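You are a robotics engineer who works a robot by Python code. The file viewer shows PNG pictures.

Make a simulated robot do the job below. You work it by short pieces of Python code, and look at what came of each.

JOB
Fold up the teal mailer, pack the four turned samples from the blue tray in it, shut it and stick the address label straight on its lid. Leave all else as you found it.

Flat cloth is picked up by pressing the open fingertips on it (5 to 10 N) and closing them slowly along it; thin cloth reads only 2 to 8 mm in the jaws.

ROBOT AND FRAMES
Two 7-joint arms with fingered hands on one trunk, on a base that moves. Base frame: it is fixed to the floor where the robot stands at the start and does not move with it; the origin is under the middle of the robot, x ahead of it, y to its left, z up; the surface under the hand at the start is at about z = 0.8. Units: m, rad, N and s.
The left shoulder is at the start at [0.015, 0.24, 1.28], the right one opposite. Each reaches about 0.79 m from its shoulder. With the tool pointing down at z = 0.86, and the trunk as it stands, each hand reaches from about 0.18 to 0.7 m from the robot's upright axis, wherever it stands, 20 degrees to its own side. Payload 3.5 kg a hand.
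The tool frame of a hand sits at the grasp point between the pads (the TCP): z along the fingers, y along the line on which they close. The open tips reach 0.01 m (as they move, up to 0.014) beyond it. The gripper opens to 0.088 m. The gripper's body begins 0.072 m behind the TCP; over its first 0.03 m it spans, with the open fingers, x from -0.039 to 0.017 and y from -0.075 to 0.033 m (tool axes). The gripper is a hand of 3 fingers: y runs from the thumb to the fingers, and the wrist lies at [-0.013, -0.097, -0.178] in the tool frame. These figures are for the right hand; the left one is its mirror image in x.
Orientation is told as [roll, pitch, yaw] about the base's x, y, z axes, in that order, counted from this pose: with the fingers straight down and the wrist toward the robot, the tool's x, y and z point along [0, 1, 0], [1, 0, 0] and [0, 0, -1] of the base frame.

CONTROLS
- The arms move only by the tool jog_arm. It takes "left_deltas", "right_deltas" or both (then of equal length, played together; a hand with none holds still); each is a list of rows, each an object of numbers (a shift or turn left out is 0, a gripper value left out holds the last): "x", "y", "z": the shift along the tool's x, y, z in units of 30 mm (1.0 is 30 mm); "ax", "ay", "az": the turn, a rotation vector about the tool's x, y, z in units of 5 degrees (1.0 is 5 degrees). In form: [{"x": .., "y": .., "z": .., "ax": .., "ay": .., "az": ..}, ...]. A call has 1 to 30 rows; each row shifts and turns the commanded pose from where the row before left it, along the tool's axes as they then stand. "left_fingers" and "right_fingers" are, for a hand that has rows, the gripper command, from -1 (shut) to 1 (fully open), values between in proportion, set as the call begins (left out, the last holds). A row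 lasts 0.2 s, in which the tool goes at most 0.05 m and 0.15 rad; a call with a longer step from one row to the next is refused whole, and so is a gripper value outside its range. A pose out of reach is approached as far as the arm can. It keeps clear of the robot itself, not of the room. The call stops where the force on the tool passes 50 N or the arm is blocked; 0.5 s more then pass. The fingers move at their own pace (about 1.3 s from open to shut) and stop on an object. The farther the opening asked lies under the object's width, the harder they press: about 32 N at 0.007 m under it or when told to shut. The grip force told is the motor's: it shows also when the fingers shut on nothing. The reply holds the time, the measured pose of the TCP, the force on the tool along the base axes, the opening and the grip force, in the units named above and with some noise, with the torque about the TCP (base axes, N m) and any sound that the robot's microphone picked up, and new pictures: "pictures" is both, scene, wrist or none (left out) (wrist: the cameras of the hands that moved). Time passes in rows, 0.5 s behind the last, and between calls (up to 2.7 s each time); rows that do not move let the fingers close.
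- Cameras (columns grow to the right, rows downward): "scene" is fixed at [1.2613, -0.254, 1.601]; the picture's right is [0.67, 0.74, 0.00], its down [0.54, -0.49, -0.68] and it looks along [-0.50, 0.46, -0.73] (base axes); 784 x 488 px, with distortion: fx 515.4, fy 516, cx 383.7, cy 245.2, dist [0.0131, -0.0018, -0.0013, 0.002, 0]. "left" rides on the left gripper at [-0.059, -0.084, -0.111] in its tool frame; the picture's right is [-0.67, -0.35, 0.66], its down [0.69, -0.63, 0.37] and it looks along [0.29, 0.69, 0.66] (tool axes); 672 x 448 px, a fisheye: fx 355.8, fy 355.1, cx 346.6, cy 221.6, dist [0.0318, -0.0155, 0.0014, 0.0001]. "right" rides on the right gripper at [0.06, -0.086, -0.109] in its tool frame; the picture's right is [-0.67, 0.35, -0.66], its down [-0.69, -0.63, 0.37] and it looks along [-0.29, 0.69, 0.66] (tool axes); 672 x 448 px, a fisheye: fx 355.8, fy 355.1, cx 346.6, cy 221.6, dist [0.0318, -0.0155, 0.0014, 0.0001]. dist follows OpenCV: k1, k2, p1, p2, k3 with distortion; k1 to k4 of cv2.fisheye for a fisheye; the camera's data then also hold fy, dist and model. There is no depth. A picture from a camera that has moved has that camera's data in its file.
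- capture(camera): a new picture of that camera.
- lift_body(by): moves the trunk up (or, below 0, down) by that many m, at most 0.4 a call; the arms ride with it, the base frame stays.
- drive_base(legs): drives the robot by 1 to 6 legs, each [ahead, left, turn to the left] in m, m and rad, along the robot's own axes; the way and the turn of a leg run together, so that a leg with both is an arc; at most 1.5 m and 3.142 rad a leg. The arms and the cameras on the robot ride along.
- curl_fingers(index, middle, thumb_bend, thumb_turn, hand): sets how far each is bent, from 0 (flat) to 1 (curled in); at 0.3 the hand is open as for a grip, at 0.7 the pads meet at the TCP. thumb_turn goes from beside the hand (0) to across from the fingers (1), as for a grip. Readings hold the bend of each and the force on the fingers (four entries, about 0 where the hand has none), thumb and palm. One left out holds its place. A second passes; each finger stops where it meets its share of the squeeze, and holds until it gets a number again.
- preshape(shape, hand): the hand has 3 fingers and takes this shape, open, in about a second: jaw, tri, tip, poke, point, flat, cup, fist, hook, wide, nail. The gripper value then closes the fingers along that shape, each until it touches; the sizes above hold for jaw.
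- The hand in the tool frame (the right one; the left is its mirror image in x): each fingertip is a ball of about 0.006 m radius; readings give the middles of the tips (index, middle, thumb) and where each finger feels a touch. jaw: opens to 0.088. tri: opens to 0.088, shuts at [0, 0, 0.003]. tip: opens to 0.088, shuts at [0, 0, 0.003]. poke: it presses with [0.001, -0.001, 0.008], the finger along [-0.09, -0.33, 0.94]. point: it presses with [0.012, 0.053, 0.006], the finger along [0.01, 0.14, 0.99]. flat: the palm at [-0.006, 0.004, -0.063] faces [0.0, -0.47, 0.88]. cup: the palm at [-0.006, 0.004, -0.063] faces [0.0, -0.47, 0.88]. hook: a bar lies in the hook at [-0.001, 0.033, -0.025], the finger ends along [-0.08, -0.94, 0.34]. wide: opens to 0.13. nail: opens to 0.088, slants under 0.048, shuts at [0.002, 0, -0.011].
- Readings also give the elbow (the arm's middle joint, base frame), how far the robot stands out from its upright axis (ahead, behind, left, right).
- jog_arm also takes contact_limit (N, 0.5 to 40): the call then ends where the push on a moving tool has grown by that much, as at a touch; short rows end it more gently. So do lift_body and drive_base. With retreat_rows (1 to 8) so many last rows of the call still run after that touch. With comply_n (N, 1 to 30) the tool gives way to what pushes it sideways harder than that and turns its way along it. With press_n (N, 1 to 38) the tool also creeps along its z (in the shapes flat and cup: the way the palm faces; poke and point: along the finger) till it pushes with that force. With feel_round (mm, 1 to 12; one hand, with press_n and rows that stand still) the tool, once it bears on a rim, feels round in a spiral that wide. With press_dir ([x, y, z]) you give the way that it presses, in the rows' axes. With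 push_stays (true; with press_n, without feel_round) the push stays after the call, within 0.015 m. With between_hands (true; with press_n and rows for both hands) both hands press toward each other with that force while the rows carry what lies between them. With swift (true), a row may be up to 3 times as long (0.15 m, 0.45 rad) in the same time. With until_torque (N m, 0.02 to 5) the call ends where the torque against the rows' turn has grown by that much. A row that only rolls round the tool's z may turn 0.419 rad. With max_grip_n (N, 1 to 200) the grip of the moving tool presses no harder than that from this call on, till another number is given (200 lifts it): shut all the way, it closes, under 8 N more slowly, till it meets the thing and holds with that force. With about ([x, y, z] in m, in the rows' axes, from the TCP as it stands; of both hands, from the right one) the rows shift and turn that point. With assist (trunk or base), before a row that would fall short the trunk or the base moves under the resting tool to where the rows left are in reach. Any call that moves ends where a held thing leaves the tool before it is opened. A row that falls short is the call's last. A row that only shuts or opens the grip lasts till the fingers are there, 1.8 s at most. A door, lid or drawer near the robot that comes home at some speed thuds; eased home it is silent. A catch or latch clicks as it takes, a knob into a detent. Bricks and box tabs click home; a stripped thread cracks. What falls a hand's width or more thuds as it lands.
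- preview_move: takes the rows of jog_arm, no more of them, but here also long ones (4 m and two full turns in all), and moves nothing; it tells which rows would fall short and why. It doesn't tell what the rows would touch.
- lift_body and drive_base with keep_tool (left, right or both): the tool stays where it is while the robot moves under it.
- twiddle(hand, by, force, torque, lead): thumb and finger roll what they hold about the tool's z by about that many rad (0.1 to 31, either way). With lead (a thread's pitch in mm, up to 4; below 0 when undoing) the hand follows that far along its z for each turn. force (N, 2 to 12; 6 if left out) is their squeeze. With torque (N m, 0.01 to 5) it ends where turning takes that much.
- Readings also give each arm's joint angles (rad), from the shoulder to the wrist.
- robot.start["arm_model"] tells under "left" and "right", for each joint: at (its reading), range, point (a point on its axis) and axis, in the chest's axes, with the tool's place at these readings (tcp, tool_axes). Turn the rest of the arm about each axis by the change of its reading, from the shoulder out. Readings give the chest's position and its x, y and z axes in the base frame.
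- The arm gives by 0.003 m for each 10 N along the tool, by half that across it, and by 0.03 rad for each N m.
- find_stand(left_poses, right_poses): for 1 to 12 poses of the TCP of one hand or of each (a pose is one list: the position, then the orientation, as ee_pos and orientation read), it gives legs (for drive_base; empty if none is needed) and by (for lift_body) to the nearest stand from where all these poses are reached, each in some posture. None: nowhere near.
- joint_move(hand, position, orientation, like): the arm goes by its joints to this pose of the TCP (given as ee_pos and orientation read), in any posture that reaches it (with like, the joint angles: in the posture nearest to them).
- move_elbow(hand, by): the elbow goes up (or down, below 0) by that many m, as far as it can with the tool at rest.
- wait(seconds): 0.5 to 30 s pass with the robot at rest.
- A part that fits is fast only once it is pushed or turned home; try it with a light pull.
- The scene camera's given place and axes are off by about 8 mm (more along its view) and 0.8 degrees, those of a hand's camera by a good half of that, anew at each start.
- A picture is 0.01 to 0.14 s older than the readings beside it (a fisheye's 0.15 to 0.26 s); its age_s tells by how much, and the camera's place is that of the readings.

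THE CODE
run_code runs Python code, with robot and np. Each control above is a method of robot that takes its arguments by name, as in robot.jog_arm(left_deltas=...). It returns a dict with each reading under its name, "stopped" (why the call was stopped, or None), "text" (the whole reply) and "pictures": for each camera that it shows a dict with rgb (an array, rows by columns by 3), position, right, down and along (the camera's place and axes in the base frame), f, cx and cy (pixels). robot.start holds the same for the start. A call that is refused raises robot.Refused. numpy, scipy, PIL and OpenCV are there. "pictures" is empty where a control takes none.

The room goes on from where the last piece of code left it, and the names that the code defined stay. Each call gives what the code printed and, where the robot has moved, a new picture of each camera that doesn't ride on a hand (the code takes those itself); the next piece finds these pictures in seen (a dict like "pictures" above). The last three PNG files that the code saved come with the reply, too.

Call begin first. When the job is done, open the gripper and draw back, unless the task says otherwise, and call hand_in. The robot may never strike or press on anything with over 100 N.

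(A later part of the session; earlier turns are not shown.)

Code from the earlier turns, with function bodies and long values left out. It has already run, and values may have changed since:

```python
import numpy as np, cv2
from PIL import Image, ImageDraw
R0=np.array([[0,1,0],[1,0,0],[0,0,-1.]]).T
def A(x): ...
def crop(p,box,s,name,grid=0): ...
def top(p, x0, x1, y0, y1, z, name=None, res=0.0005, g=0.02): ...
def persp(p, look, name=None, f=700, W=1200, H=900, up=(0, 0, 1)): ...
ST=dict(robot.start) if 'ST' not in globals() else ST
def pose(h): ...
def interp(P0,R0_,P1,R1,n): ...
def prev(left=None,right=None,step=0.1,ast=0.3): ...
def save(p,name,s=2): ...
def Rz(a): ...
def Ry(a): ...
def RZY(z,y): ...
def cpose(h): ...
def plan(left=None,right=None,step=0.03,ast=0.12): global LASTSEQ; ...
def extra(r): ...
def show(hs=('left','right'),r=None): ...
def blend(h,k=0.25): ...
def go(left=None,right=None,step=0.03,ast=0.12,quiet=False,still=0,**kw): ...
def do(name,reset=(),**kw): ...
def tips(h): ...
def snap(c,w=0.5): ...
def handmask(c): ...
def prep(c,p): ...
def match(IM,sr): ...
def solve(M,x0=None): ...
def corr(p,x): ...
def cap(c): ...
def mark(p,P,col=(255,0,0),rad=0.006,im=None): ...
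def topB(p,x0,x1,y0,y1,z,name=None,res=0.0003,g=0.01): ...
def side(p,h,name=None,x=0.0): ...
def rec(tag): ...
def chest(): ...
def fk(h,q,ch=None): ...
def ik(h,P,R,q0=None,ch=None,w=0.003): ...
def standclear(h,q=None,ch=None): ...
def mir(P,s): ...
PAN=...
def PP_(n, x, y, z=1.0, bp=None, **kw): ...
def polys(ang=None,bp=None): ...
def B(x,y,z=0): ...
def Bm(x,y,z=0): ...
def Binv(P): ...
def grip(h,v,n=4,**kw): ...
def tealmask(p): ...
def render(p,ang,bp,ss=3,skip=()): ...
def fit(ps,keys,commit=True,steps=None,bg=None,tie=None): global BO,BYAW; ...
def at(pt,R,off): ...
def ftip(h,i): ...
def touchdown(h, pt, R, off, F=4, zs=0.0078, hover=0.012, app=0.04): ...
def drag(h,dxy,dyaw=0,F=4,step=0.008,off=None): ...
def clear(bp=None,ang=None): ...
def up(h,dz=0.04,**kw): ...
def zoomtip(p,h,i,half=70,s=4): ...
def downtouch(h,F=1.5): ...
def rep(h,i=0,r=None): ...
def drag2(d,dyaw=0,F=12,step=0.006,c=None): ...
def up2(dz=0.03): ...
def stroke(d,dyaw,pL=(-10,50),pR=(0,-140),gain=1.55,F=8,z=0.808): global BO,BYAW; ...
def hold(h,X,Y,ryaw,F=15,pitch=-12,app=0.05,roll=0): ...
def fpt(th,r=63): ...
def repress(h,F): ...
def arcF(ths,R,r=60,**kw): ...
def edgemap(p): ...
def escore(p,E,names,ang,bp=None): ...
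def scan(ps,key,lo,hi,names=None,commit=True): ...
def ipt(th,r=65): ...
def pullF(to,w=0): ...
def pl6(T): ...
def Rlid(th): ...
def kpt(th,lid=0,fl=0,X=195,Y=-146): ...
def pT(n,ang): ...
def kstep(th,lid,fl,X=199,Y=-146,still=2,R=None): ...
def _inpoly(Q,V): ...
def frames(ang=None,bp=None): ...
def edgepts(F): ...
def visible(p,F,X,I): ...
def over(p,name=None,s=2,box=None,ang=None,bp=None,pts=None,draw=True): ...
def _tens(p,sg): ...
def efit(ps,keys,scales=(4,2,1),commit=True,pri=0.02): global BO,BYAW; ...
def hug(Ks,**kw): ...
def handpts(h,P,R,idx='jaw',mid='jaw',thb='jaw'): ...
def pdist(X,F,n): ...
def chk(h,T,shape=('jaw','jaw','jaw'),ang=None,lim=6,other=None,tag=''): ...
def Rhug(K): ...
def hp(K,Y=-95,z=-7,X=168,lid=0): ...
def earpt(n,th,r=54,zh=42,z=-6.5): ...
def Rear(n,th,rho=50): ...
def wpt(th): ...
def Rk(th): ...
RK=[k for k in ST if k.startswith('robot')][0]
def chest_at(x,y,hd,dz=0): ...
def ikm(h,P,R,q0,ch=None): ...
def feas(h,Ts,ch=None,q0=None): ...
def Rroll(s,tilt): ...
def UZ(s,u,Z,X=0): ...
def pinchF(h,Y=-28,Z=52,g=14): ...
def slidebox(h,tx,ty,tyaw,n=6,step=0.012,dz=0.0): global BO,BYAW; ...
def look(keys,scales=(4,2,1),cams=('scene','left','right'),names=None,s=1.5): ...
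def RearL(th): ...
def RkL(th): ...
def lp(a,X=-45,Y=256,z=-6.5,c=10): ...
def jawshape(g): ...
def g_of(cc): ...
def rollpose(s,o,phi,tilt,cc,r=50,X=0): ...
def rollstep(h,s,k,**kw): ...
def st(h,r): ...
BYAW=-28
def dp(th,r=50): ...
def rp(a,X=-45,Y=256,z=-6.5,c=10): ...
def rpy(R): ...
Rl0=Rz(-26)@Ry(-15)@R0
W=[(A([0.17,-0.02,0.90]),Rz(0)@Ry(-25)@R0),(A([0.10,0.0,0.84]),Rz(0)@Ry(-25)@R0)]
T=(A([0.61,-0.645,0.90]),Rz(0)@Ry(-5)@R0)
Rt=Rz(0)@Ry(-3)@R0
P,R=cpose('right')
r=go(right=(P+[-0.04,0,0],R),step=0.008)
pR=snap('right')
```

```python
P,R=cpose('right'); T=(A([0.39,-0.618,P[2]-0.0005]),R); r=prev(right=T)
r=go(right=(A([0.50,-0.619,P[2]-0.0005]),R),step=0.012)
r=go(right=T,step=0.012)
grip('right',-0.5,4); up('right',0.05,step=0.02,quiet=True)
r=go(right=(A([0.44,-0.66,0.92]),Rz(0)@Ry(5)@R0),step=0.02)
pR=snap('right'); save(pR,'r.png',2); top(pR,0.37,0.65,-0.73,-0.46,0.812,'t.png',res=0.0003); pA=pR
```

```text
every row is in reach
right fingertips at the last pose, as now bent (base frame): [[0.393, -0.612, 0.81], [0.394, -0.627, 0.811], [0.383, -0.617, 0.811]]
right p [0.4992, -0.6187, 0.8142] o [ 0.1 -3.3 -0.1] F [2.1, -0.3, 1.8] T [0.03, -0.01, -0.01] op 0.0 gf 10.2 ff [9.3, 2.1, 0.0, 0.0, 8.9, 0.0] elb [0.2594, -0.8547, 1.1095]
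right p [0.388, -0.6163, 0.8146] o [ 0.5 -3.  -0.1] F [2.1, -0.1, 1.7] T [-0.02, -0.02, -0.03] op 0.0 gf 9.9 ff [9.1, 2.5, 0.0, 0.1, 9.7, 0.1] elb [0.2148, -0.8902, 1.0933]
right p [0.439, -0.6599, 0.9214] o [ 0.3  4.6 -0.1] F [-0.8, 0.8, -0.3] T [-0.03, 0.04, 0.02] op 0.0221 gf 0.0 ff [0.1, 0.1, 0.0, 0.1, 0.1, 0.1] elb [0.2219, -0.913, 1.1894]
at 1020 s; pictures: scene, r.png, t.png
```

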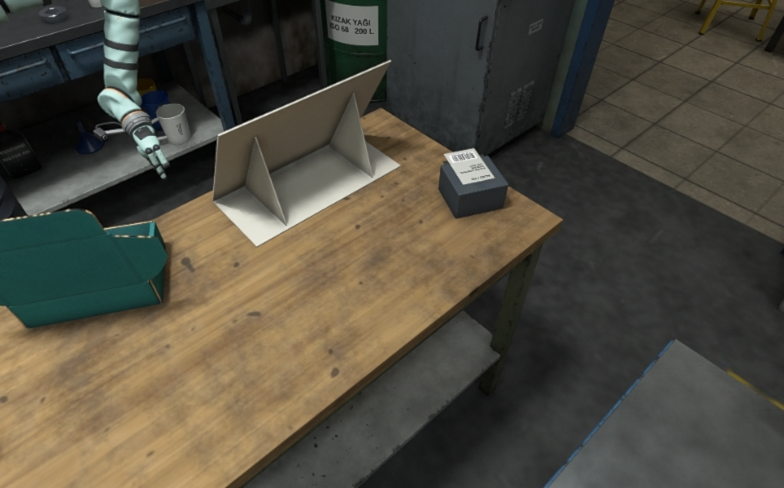

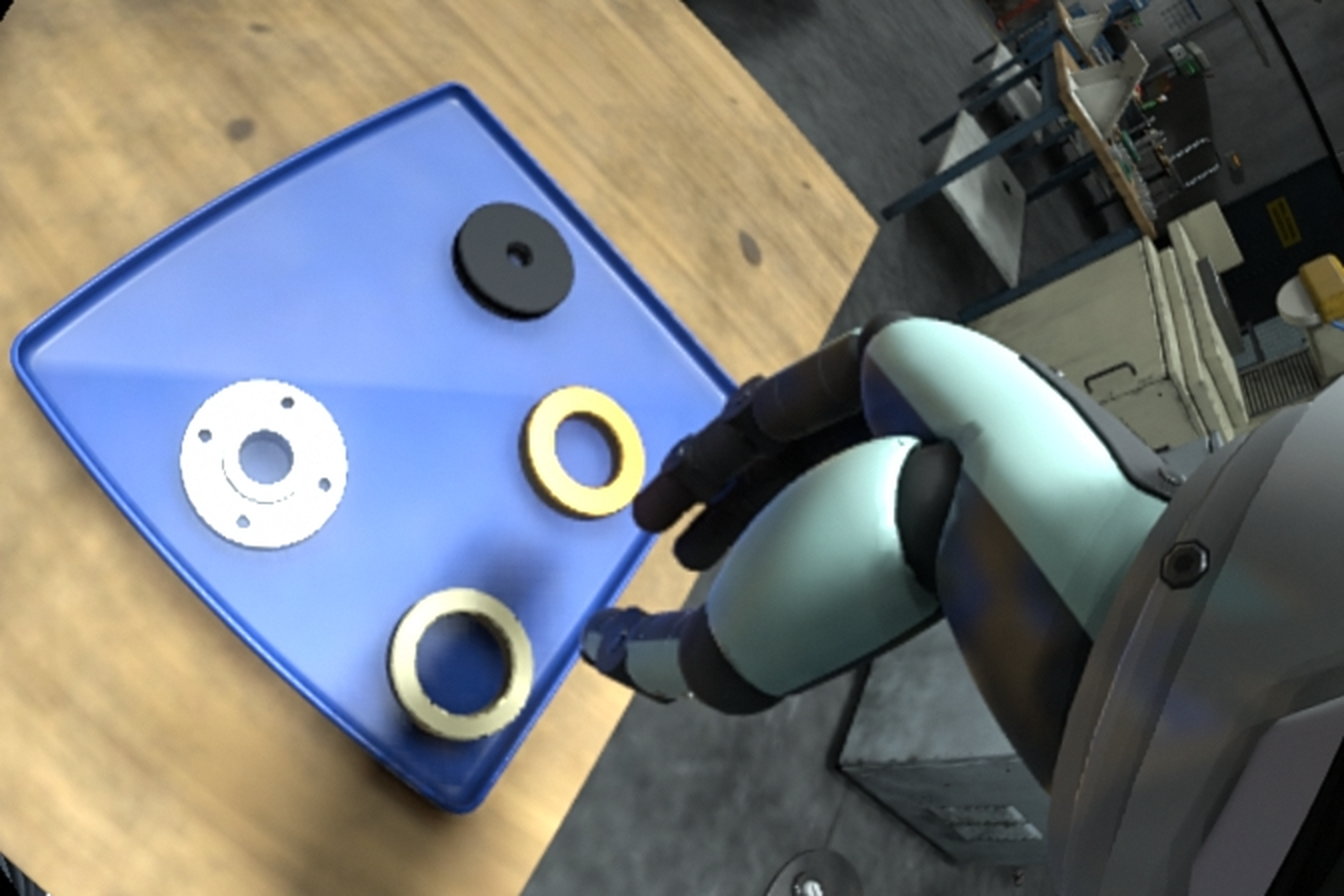

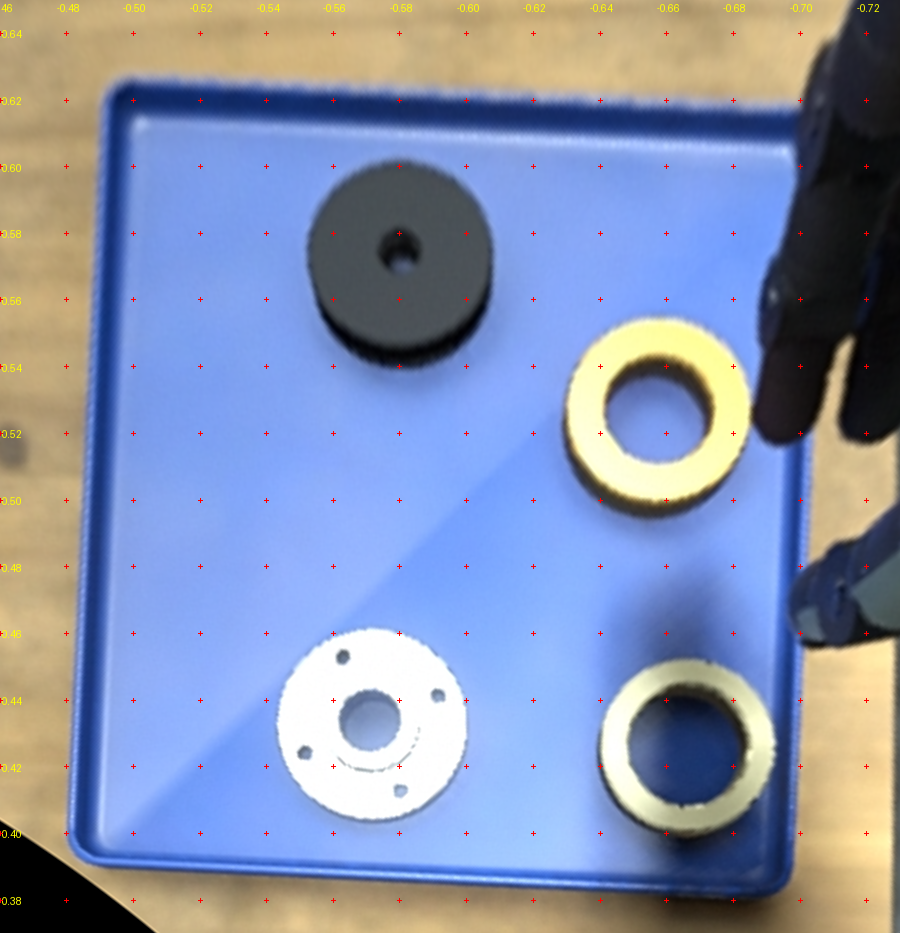

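```python
T=(A([0.53,-0.62,0.89]),Rz(65)@Ry(-10)@R0); r=prev(right=T)
r=go(right=T,step=0.025); pB=snap('right'); save(pB,'r.png',2)
ims=[]
for z in (0.808,0.811,0.814):
    a=A(top(pA,0.39,0.61,-0.70,-0.53,z,res=0.0004)); b=A(top(pB,0.39,0.61,-0.70,-0.53,z,res=0.0004))
    ims.append((a*0.5+b*0.5).astype(np.uint8))
Image.fromarray(np.concatenate(ims,1)).save('t.png')
persp(pB,[0.4325,-0.5715,0.808],'f.png',f=2200,W=1000,H=700);
```

```text
every row is in reach
right fingertips at the last pose, as now bent (base frame): [[0.532, -0.602, 0.888], [0.546, -0.608, 0.889], [0.522, -0.635, 0.884]]
right p [0.5298, -0.6206, 0.8899] o [ 0.2 -9.7 64.7] F [0.3, 0.0, -0.6] T [0.03, -0.02, -0.02] op 0.0221 gf 0.1 ff [0.1, 0.0, 0.1, 0.0, 0.0, 0.0] elb [0.2545, -0.8789, 1.1473]
at 1023 s; pictures: scene, r.png, t.png, f.png
```

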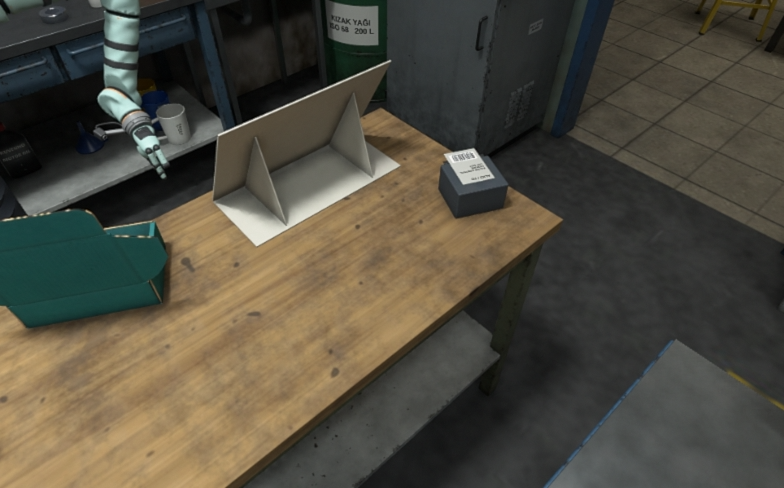

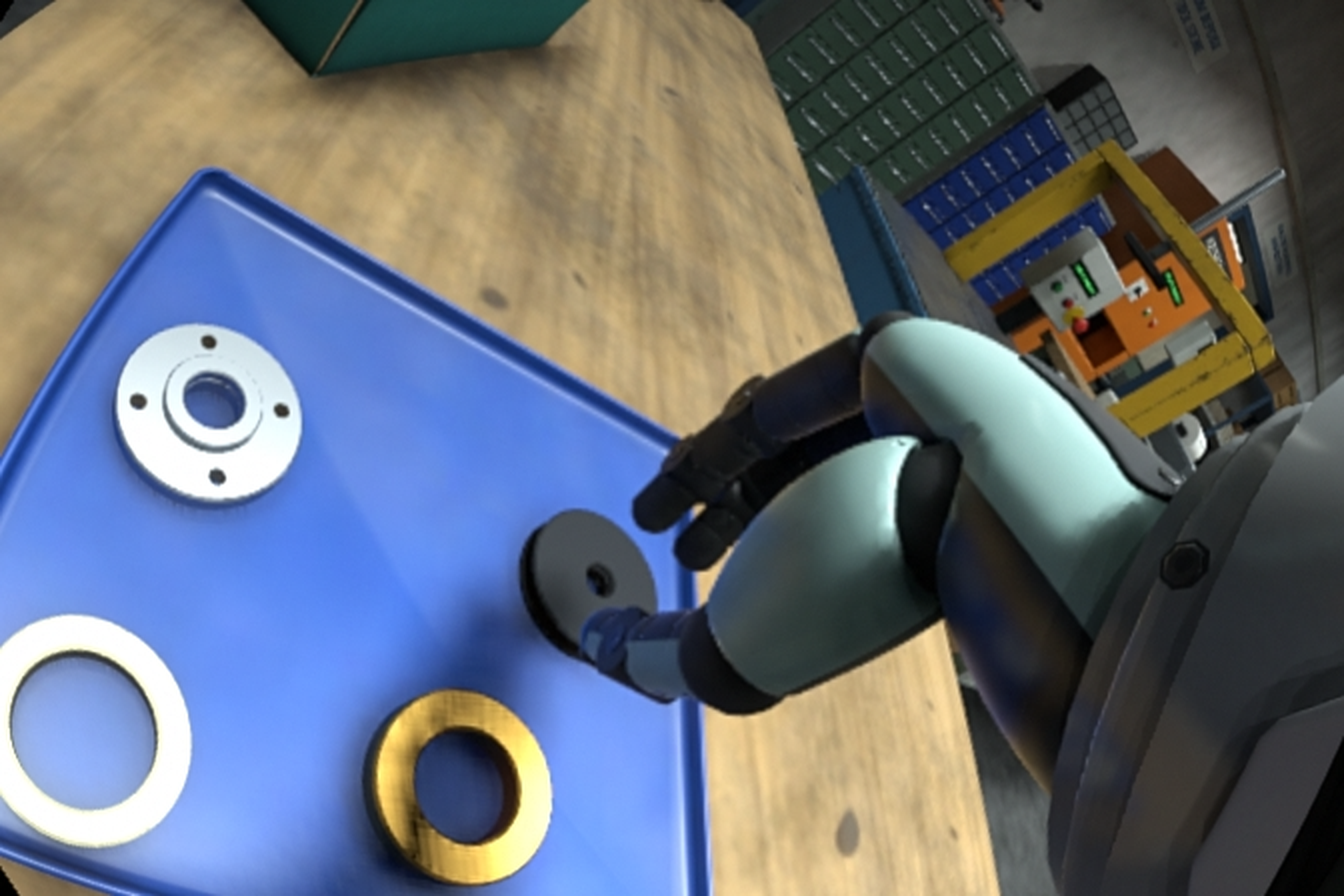

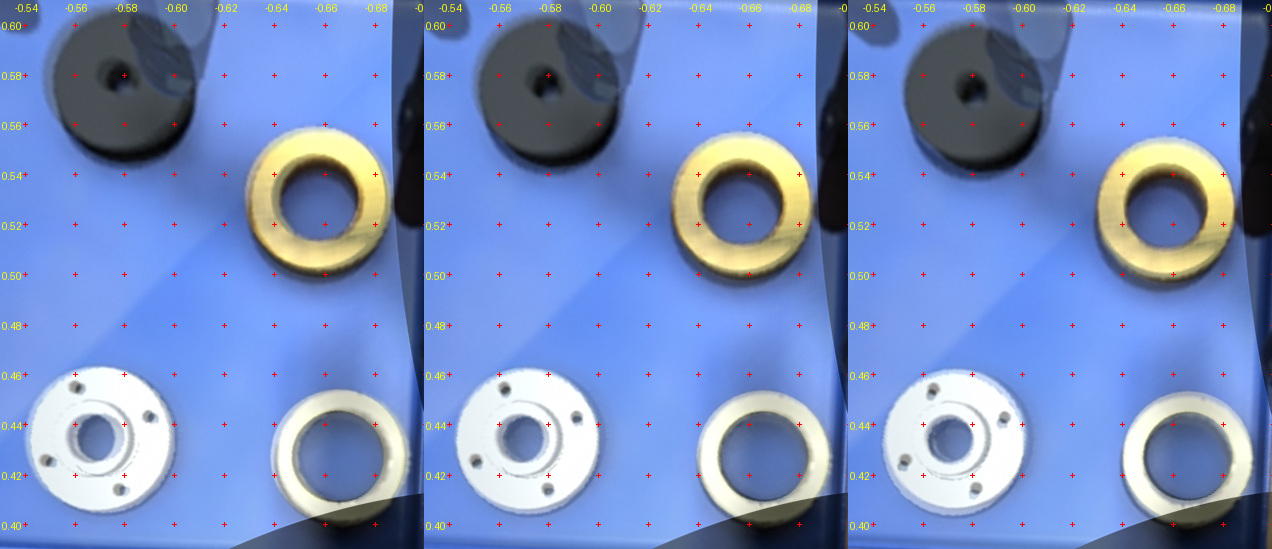

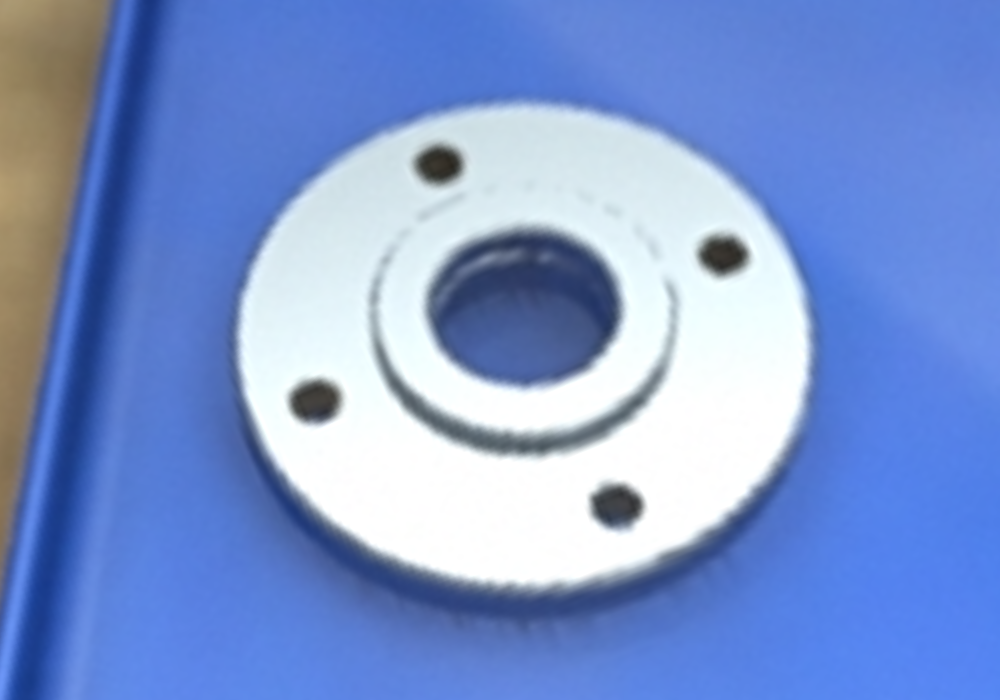

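```python
SM={'pulley':(0.572,-0.580,55,50),'brass':(0.5265,-0.657,55,10),'flange':(0.434,-0.5705,57,60),'pale':(0.4265,-0.666,52,0)}
DROP={'pulley':(39,42),'brass':(39,-42),'flange':(-21,42),'pale':(-19,-42)}
for k,(X,Y) in DROP.items():
    for ry in (60,75):
        T=(Bm(X,Y,11),Rz(BYAW+ry)@Ry(-2)@R0); chk('right',T,jawshape(0.55),lim=15,tag=(k,ry))
    print(feas('right',[(T[0]+[0,0,0.11],T[1]),T]))
src='''
def pick(k,g=15,pitch=-2):
    x,y,d,yaw=SM[k]; R=Rz(yaw)@Ry(pitch)@R0; P=A([x,y,0.8135])+R@A([0.001,0,0])
    r=go(right=[(P+[0,0,0.045],R)],right_fingers=g_of(d+13+15),step=0.025,quiet=True); assert not r['short'] and not r['stopped']
    r=go(right=(P+[0,0,0.008],R),step=0.012,still=1,quiet=True)
    r=go(right=(P+[0,0,-0.005],R),step=0.002,contact_limit=2.5,quiet=True); print('down',tips('right').tolist(),ST['right_finger forces'])
    r=go(right=cpose('right'),still=3,press_n=2.0,quiet=True)
    r=go(right=cpose('right'),still=6,right_fingers=-1,max_grip_n=g,press_n=2.0); print('shut',tips('right').tolist())
    r=up('right',0.015,step=0.005,still=2); print(r.get('right_mean force'),tips('right').tolist())
'''
open('/workdir/runs/start0/lib14.py','w').write(src); exec(src)
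pick('pulley'); pR=snap('right'); save(pR,'r.png',2)
```

```text
('pulley', 60) {'index1-base': 14, 'index2-base': 2, 'middle1-base': 13, 'middle2-base': 1, 'thumb3-base': -1, 'middle0-K': 5, 'middle1-K': 4, 'middle2-K': 4, 'palmB-K': 13, 'middle0-lid': 11, 'palmB-lid': 11, 'index2-table': 4, 'middle2-table': 3, 'thumb3-table': 2}
('pulley', 75) {'index1-base': 14, 'index2-base': 2, 'middle1-base': 13, 'middle2-base': 1, 'thumb3-base': -1, 'middle0-K': 14, 'middle1-K': 13, 'middle2-K': 13, 'flange-lid': 14, 'index2-table': 4, 'middle2-table': 3, 'thumb3-table': 2}
0/0.41j2 0/0.26j2
('brass', 60) {'index1-base': 14, 'index2-base': 2, 'middle1-base': 13, 'middle2-base': 1, 'thumb3-base': -1, 'middle0-K': 5, 'middle1-K': 4, 'middle2-K': 4, 'palmB-K': 13, 'middle0-lid': 11, 'palmB-lid': 11, 'index2-table': 4, 'middle2-table': 3, 'thumb3-table': 2}
('brass', 75) {'index1-base': 14, 'index2-base': 2, 'middle1-base': 13, 'middle2-base': 1, 'thumb3-base': -1, 'middle0-K': 14, 'middle1-K': 13, 'middle2-K': 13, 'flange-lid': 14, 'flange-dR': 14, 'index2-table': 4, 'middle2-table': 3, 'thumb3-table': 2}
1/0.69j2 0/0.58j2
('flange', 60) {'index1-base': 14, 'index2-base': 2, 'middle1-base': 13, 'middle2-base': 1, 'thumb3-base': -1, 'index2-table': 4, 'middle2-table': 3, 'thumb3-table': 2}
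('flange', 75) {'index1-base': 14, 'index2-base': 2, 'middle1-base': 13, 'middle2-base': 1, 'thumb3-base': -1, 'index2-table': 4, 'middle2-table': 3, 'thumb3-table': 2}
1/0.35j2 0/0.20j2
('pale', 60) {'index1-base': 14, 'index2-base': 2, 'middle1-base': 13, 'middle2-base': 1, 'thumb3-base': -1, 'index2-table': 4, 'middle2-table': 3, 'thumb3-table': 2}
('pale', 75) {'index1-base': 14, 'index2-base': 2, 'middle1-base': 13, 'middle2-base': 1, 'thumb3-base': -1, 'index2-table': 4, 'middle2-table': 3, 'thumb3-table': 2}
2/0.02j5 27/0.02j3
  >> stopped in row 5 (right hand): the force on the tool changed by as much as was asked; the commanded pose now lies on the row's line, as far along as the tool got
down [[0.5939512654821691, -0.5453773027211009, 0.8096661871002563], [0.6062106459119336, -0.5525522182932324, 0.8107608002790053], [0.5437411756436515, -0.6114706778736687, 0.8086066403339897]] [0.0, 0.1, 0.0, 0.1, 0.1, 0.0]
right p [0.5705, -0.5796, 0.8132] o [ 0.3 -1.8 50.1] F [-0.5, -1.1, 1.9] T [-0.12, 0.11, 0.0] op 0.0455 gf 14.7 ff [10.1, 4.2, 0.1, 0.0, 17.2, 0.0] elb [0.3017, -0.8008, 1.1322]
shut [[0.5842658047669052, -0.5560721191760054, 0.8109546841978551], [0.5973127382867114, -0.562293266587281, 0.8113961030657508], [0.551679438638085, -0.6025838815874397, 0.809676130366069]]
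right p [0.5712, -0.578, 0.8279] o [ 0.3 -1.8 50.3] F [0.3, 1.3, -0.9] T [0.0, -0.01, 0.02] op 0.0457 gf 15.0 ff [10.9, 4.5, 0.1, 0.1, 14.9, 0.0] elb [0.3024, -0.8047, 1.1425]
[0.01, -0.21, -1.97] [[0.5852042060622664, -0.5531176289165093, 0.825523064614036], [0.5979618399096538, -0.5606115300645204, 0.8261265745143972], [0.5520857111823183, -0.6008478749459703, 0.8239454363771018]]
at 1033 s; pictures: scene, r.png
```

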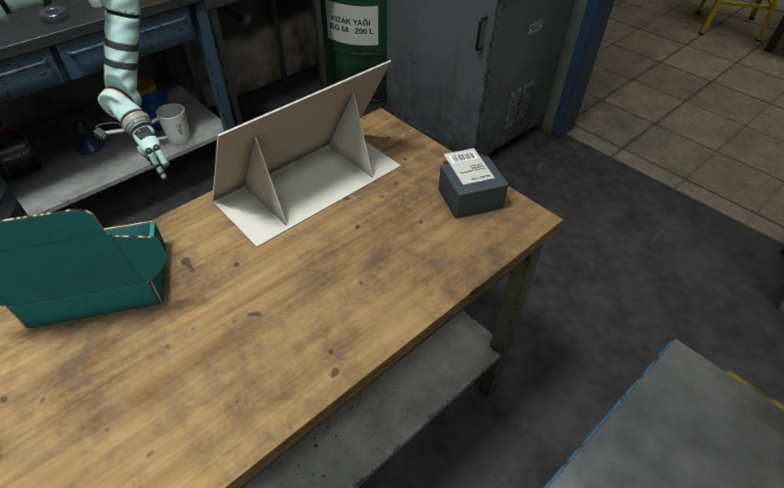

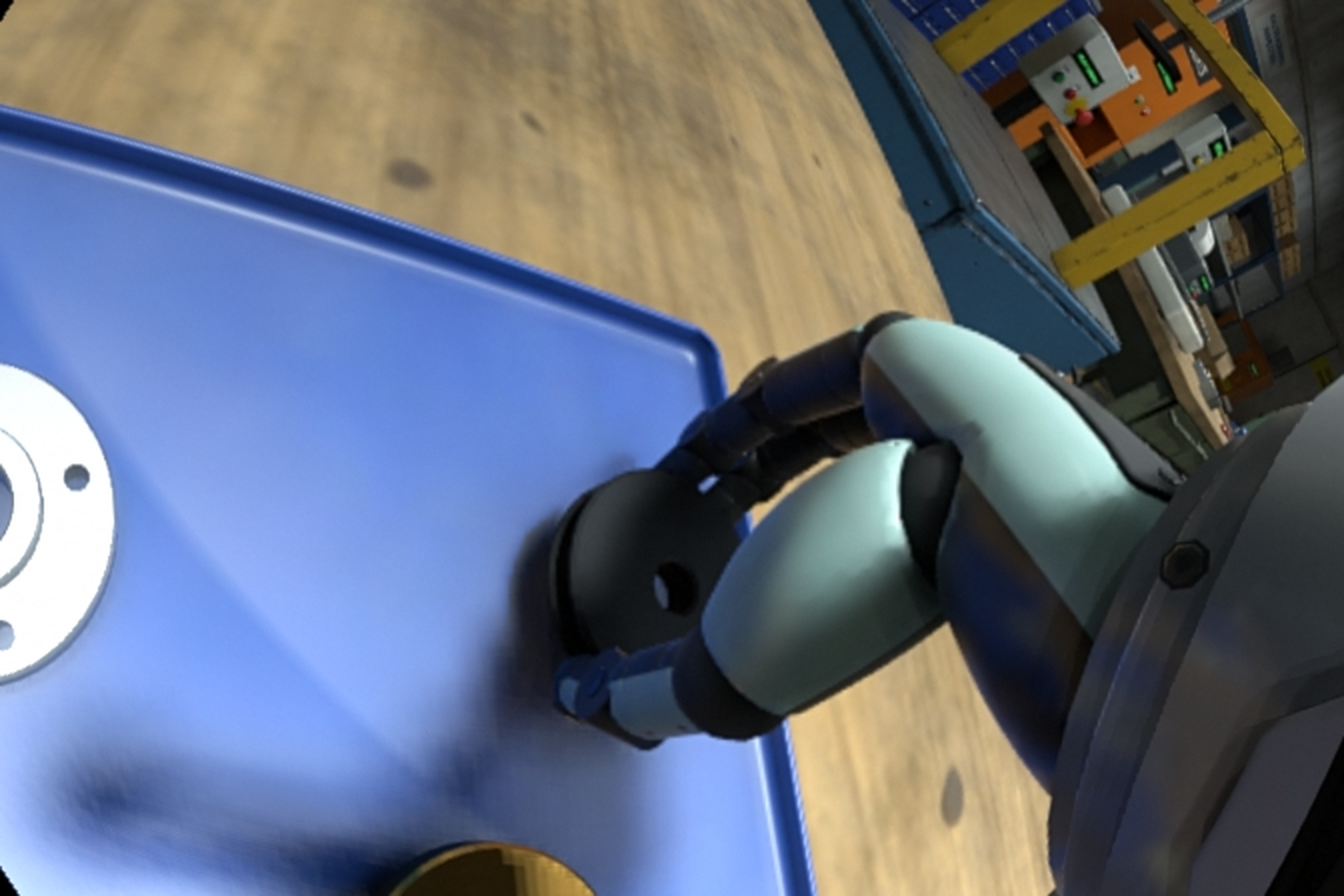

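```python
up('right',0.03,step=0.01,quiet=True)
r=do('drive_base',legs=[[-0.085,0.06,0]]); print(ST[RK]); show()
def carry(k,ry=72):
    X,Y=DROP[k]; R=Rz(BYAW+ry)@Ry(-2)@R0; P0,R0_=cpose('right')
    return [(A([P0[0],P0[1],0.90]),R0_),(A([0.36,-0.53,0.915]),R),(Bm(12,-215,115),R),(Bm(12,-120,112),R),(Bm(min(X,25),Y,108),R),(Bm(X,Y,60),R),(Bm(X,Y,24),R)]
def chkpath(h,W,shape,n=3,lim=12,other=None,ang=None):
    import io,contextlib
    cur=cpose(h); worst={}
    for i,w in enumerate(W):
        for T in interp(*cur,*w,n):
            with contextlib.redirect_stdout(io.StringIO()): o=chk(h,T,shape,lim=lim,other=other,ang=ang)
            for kk,v in o.items():
                if v<worst.get(kk,(99,0))[0]: worst[kk]=(v,i)
        cur=w
    print(worst); return worst
W=carry('pulley'); chkpath('right',W,jawshape(0.2)); r=prev(right=W)
```

```text
[-0.0906, -0.3745, 0.003]
left p [0.1204, 0.0655, 0.8362] o [ -0.1 -25.2   0.3] F [-0.1, 0.2, -0.4] T [0.0, -0.03, 0.01] op 0.0 gf 0.0 ff [0.1, 0.0, 0.0, 0.0, 0.0, 0.1] elb [-0.0649, 0.1634, 1.2303]
right p [0.4821, -0.5174, 0.8597] o [ 0. -2. 50.] F [-0.1, -0.6, -2.1] T [0.02, -0.02, 0.0] op 0.0448 gf 15.0 ff [10.8, 5.0, 0.0, 0.0, 14.9, 0.0] elb [0.2167, -0.7555, 1.1657]
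{}
every row is in reach
right fingertips at the last pose, as now bent (base frame): [[0.467, -0.195, 0.822], [0.478, -0.203, 0.822], [0.429, -0.239, 0.819]]
at 1036 s; pictures: scene
```

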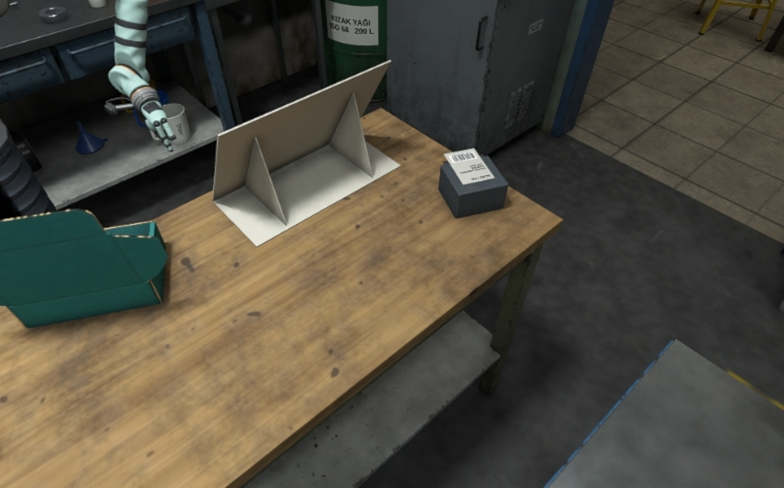

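```python
src='''
def armclear(h,q=None):
    P,R,J=fk(h,ST[h+'_joint angles'] if q is None else q); F=frames(); X=np.concatenate([np.linspace(J[3],J[5],14),np.linspace(J[5],J[6],3)])
    d={n:float(pdist(X,F,n).min()-50) for n in PAN}; n=min(d,key=d.get); return n,round(d[n])
def place(k,W):
    for i,w in enumerate(W):
        r=go(right=w,step=0.022 if i<5 else 0.012,ast=0.09,quiet=True); print(i,armclear('right'),ST['right_opening'],end=' | ')
        assert not r['short'] and not r['stopped']
    P,R=cpose('right'); r=go(right=(P+[0,0,-0.018],R),step=0.002,contact_limit=3.0); print(Binv(tips('right'))*1000)
    P,R=pose('right'); r=go(right=(P+[0,0,0.0003],R),right_fingers=g_of(SM[k][2]+13+10),still=4,quiet=True)
    r=up('right',0.05,step=0.012); r=go(right=(Bm(min(DROP[k][0],10),DROP[k][1],115),R),step=0.02,quiet=True)
'''
open('/workdir/runs/start0/lib15.py','w').write(src); exec(src)
place('pulley',W)
ps=look(['x','y','yaw'],scales=(2,1),cams=('scene','right'))
```

```text
0 ('dR', 114) 0.0448 | 1 ('dR', 131) 0.0442 | 2 ('dR', 99) 0.0442 | 3 ('dR', 49) 0.0439 | 4 ('tuck', 36) 0.044 | 5 ('lid', 17) 0.0436 | 6 ('lid', 11) 0.0436 |   >> stopped in row 7 (right hand): the force on the tool changed by as much as was asked; the commanded pose now lies on the row's line, as far along as the tool got
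right p [0.4501, -0.2176, 0.8133] o [ 0.  -2.  43.2] F [0.3, 0.0, -2.0] T [0.01, 0.03, 0.02] op 0.0435 gf 15.3 ff [11.4, 6.7, 0.0, 0.1, 17.8, 0.1] elb [0.208, -0.5022, 1.1042]
[[44.4691 70.0727 10.9818]
 [59.3876 68.3788 12.2896]
 [32.5052 13.904   9.7832]]
right p [0.4497, -0.2178, 0.8627] o [-0.2 -2.1 43.3] F [0.9, -0.2, 0.4] T [-0.02, 0.0, 0.01] op 0.0662 gf 0.0 ff [0.0, 0.0, 0.0, 0.0, 0.0, 0.0] elb [0.2281, -0.5257, 1.126]
efit [ 0.3955 -0.2339] -28.4 {} 758
at 1053 s; pictures: scene, s.png, r.png
```

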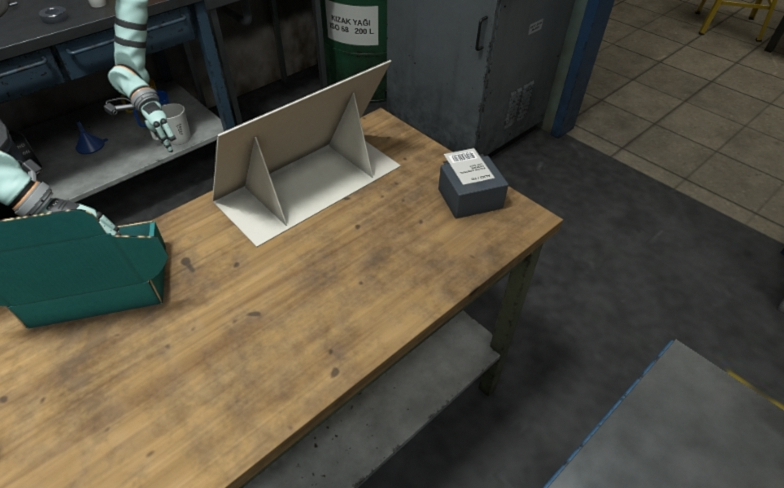

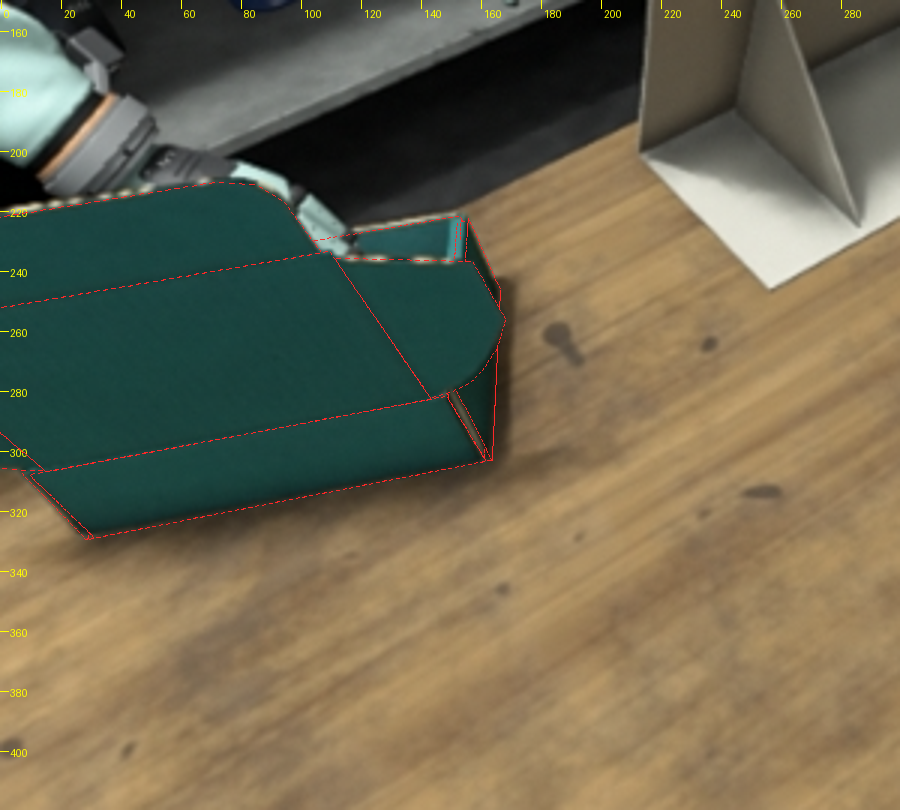

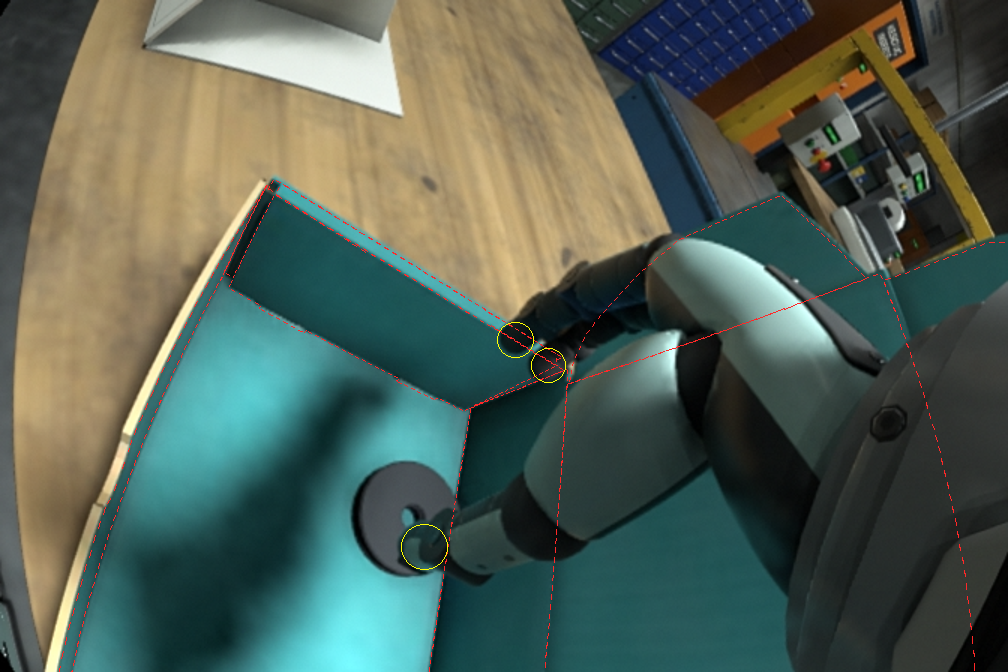

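```python
def back():
    R=cpose('right')[1]
    r=go(right=[(Bm(5,-120,118),R),(Bm(10,-215,115),R),(A([0.36,-0.53,0.915]),R)],step=0.03,quiet=True); assert not r['short'] and not r['stopped']
back()
x,y,d,yaw=SM['brass']=(0.5265,-0.657,55,15); R=Rz(yaw)@Ry(-2)@R0
r=prev(right=[(A([x,y,0.86]),R),(A([x,y,0.81]),R)])
if 'every row' in r['text']:
    pick('brass',g=18); pR=snap('right'); save(pR,'r.png',1.5)
```

```text
every row is in reach
right fingertips at the last pose, as now bent (base frame): [[0.563, -0.642, 0.806], [0.568, -0.656, 0.806], [0.488, -0.667, 0.806]]
  >> stopped in row 6 (right hand): the force on the tool changed by as much as was asked; the commanded pose now lies on the row's line, as far along as the tool got
down [[0.5650869227148291, -0.6385154237045118, 0.811928707341028], [0.5695985642781373, -0.6535643543126057, 0.8127800462612015], [0.48556544014769937, -0.6654498488008717, 0.8099766430351535]] [0.0, 0.1, 0.1, 0.0, 0.7, 0.0]
right p [0.5258, -0.6553, 0.8149] o [ 0.2 -1.5 15.1] F [-0.5, -0.4, 1.8] T [-0.03, 0.07, 0.0] op 0.0479 gf 18.2 ff [11.1, 5.1, 0.1, 0.1, 18.3, 0.0] elb [0.2025, -0.7732, 1.1484]
shut [[0.5510348526937043, -0.64186723677451, 0.8130770678413689], [0.5570676834224785, -0.6572218776480806, 0.8118605329912179], [0.4933827421492159, -0.6638096015123229, 0.8112947156093803]]
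right p [0.5254, -0.6562, 0.8298] o [ 0.3 -1.7 15. ] F [0.2, 1.1, -2.1] T [-0.01, -0.03, -0.03] op 0.0479 gf 17.8 ff [11.3, 5.2, 0.0, 0.1, 16.9, 0.0] elb [0.2, -0.7816, 1.1582]
[0.08, 0.41, -1.33] [[0.5506642931880933, -0.642814370766375, 0.8280391991236979], [0.5566688802884562, -0.658179066369237, 0.8268099461857104], [0.49297211648106, -0.6646402659866536, 0.8261279051541935]]
at 1067 s; pictures: scene, r.png
```

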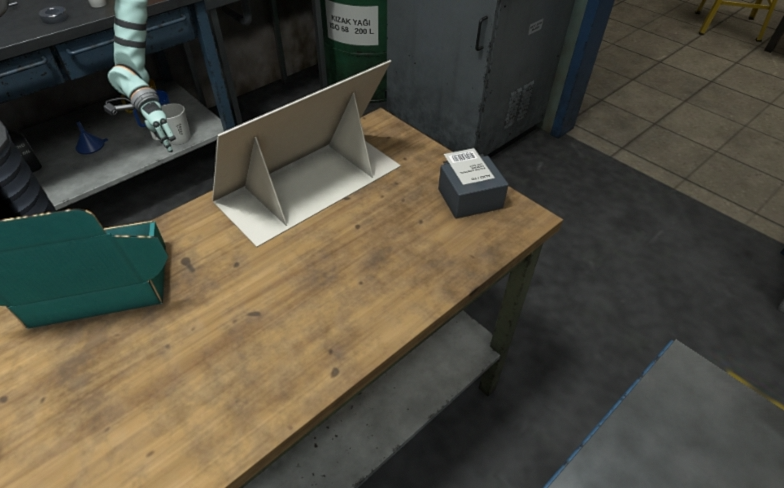

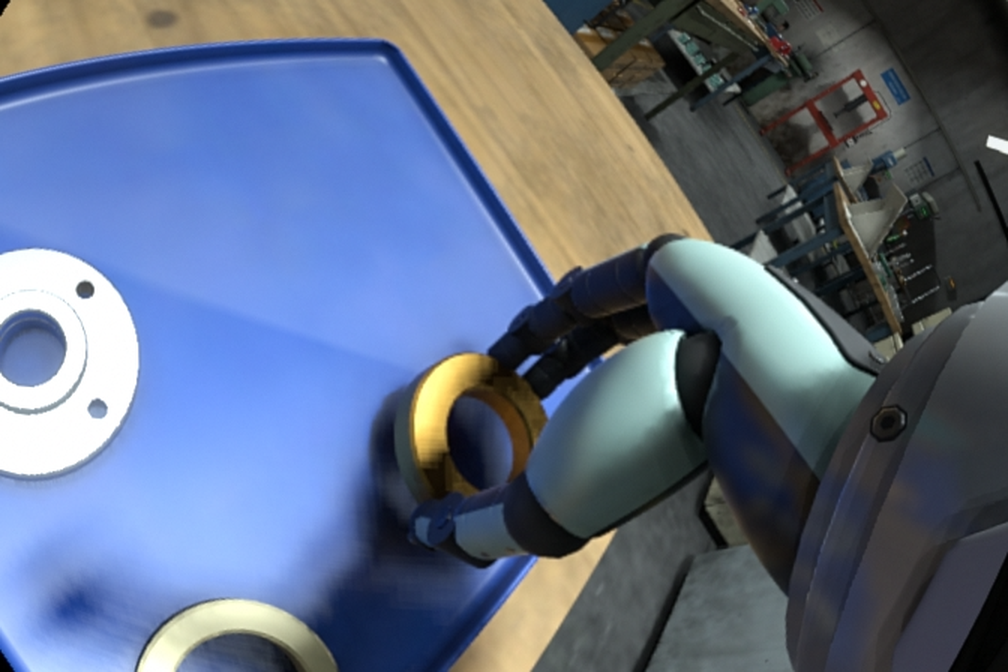

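```python
p0=pR; r=do('wait',seconds=6); show('right'); print(r.get('right_touch'),ST['right_fingertips'])
pR=cap('right'); a=crop(p0,(240,200,400,400),3,None,grid=20); b=crop(pR,(240,200,400,400),3,None,grid=20)
Image.fromarray(np.concatenate([np.array(a),np.array(b)],1)).save('r.png')
```

```text
right p [0.5254, -0.6562, 0.8298] o [ 0.2 -1.7 15.1] F [0.3, -0.5, -1.1] T [0.01, 0.01, 0.01] op 0.0456 gf 18.2 ff [11.6, 6.0, 0.0, 0.1, 17.5, 0.0] elb [0.2, -0.7816, 1.1582]
[[0.0054, 0.0253, 0.003], [-0.0074, 0.0264, 0.0028], [-0.0006, -0.029, 0.003]] [[0.0064, 0.0278, 0.0026], [-0.009, 0.0293, 0.0033], [0.0002, -0.0336, 0.0027]]
at 1073 s; pictures: scene, r.png
```

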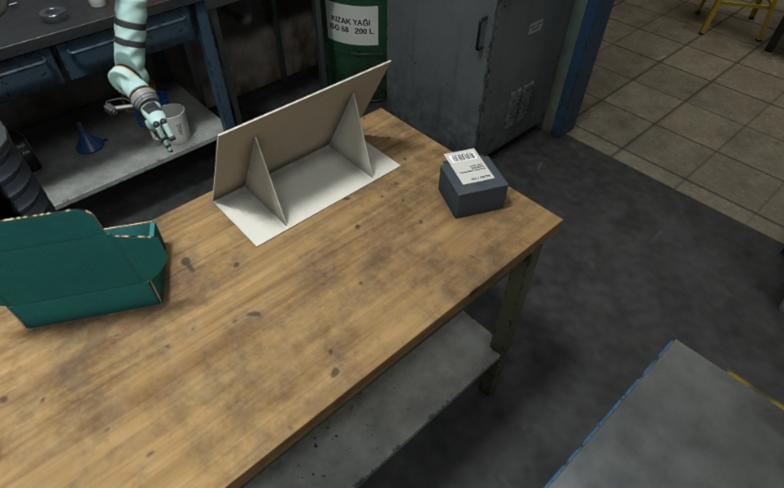

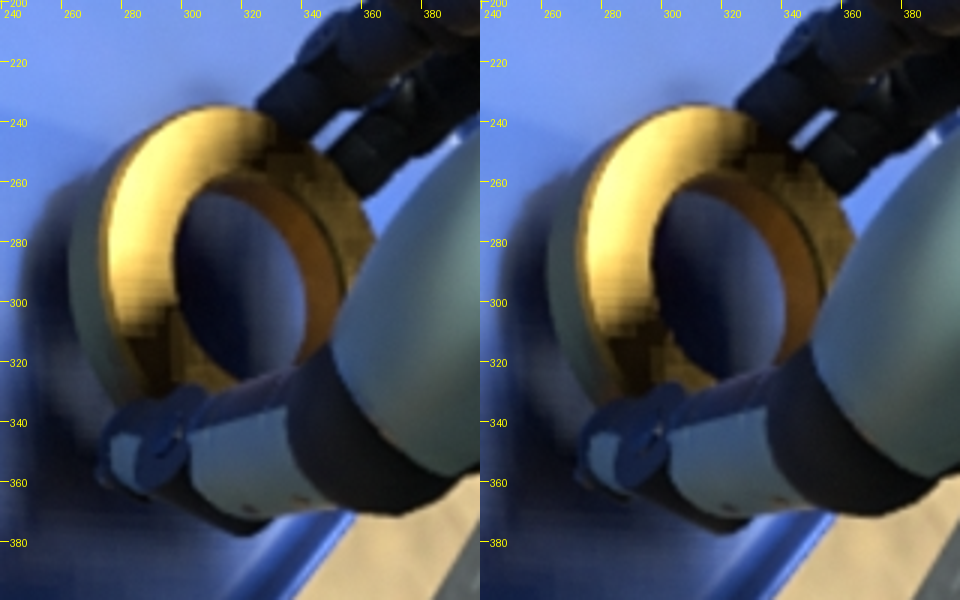

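```python
DROP['brass']=(37,-42)
W=carry('brass',ry=64); chkpath('right',W,jawshape(0.2)); r=prev(right=W)
if 'every row' in r['text']:
    place('brass',W)
    ps=look(['x','y','yaw'],scales=(2,1),cams=('scene','right'))
```

```text
{'middle0-K': (12, 6), 'middle1-K': (12, 6)}
every row is in reach
right fingertips at the last pose, as now bent (base frame): [[0.428, -0.268, 0.819], [0.438, -0.279, 0.82], [0.382, -0.308, 0.817]]
0 ('dR', 219) 0.0457 | 1 ('dR', 129) 0.0455 | 2 ('dR', 104) 0.0453 | 3 ('dR', 56) 0.0453 | 4 ('dR', 45) 0.0453 | 5 ('dR', 28) 0.0453 | 6 ('dR', 23) 0.0453 |   >> stopped in row 6 (right hand): the force on the tool changed by as much as was asked; the commanded pose now lies on the row's line, as far along as the tool got
right p [0.4077, -0.2882, 0.8137] o [-0.3 -2.3 35.7] F [0.4, 0.5, -0.9] T [-0.02, 0.04, 0.02] op 0.0455 gf 18.2 ff [11.1, 6.7, 0.1, 0.0, 17.6, 0.0] elb [0.2287, -0.6094, 1.0929]
[[ 45.4062 -14.5648  11.8182]
 [ 57.5005 -19.4217  11.6193]
 [ 22.6995 -71.6725  10.3885]]
right p [0.4082, -0.2879, 0.8621] o [-0.3 -2.4 35.7] F [-0.1, 0.0, -0.4] T [-0.02, 0.01, -0.04] op 0.0655 gf 0.0 ff [0.1, 0.0, 0.1, 0.0, 0.0, 0.1] elb [0.2417, -0.6211, 1.1189]
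efit [ 0.3951 -0.2343] -28.5 {} 1058
at 1091 s; pictures: scene, s.png, r.png
```

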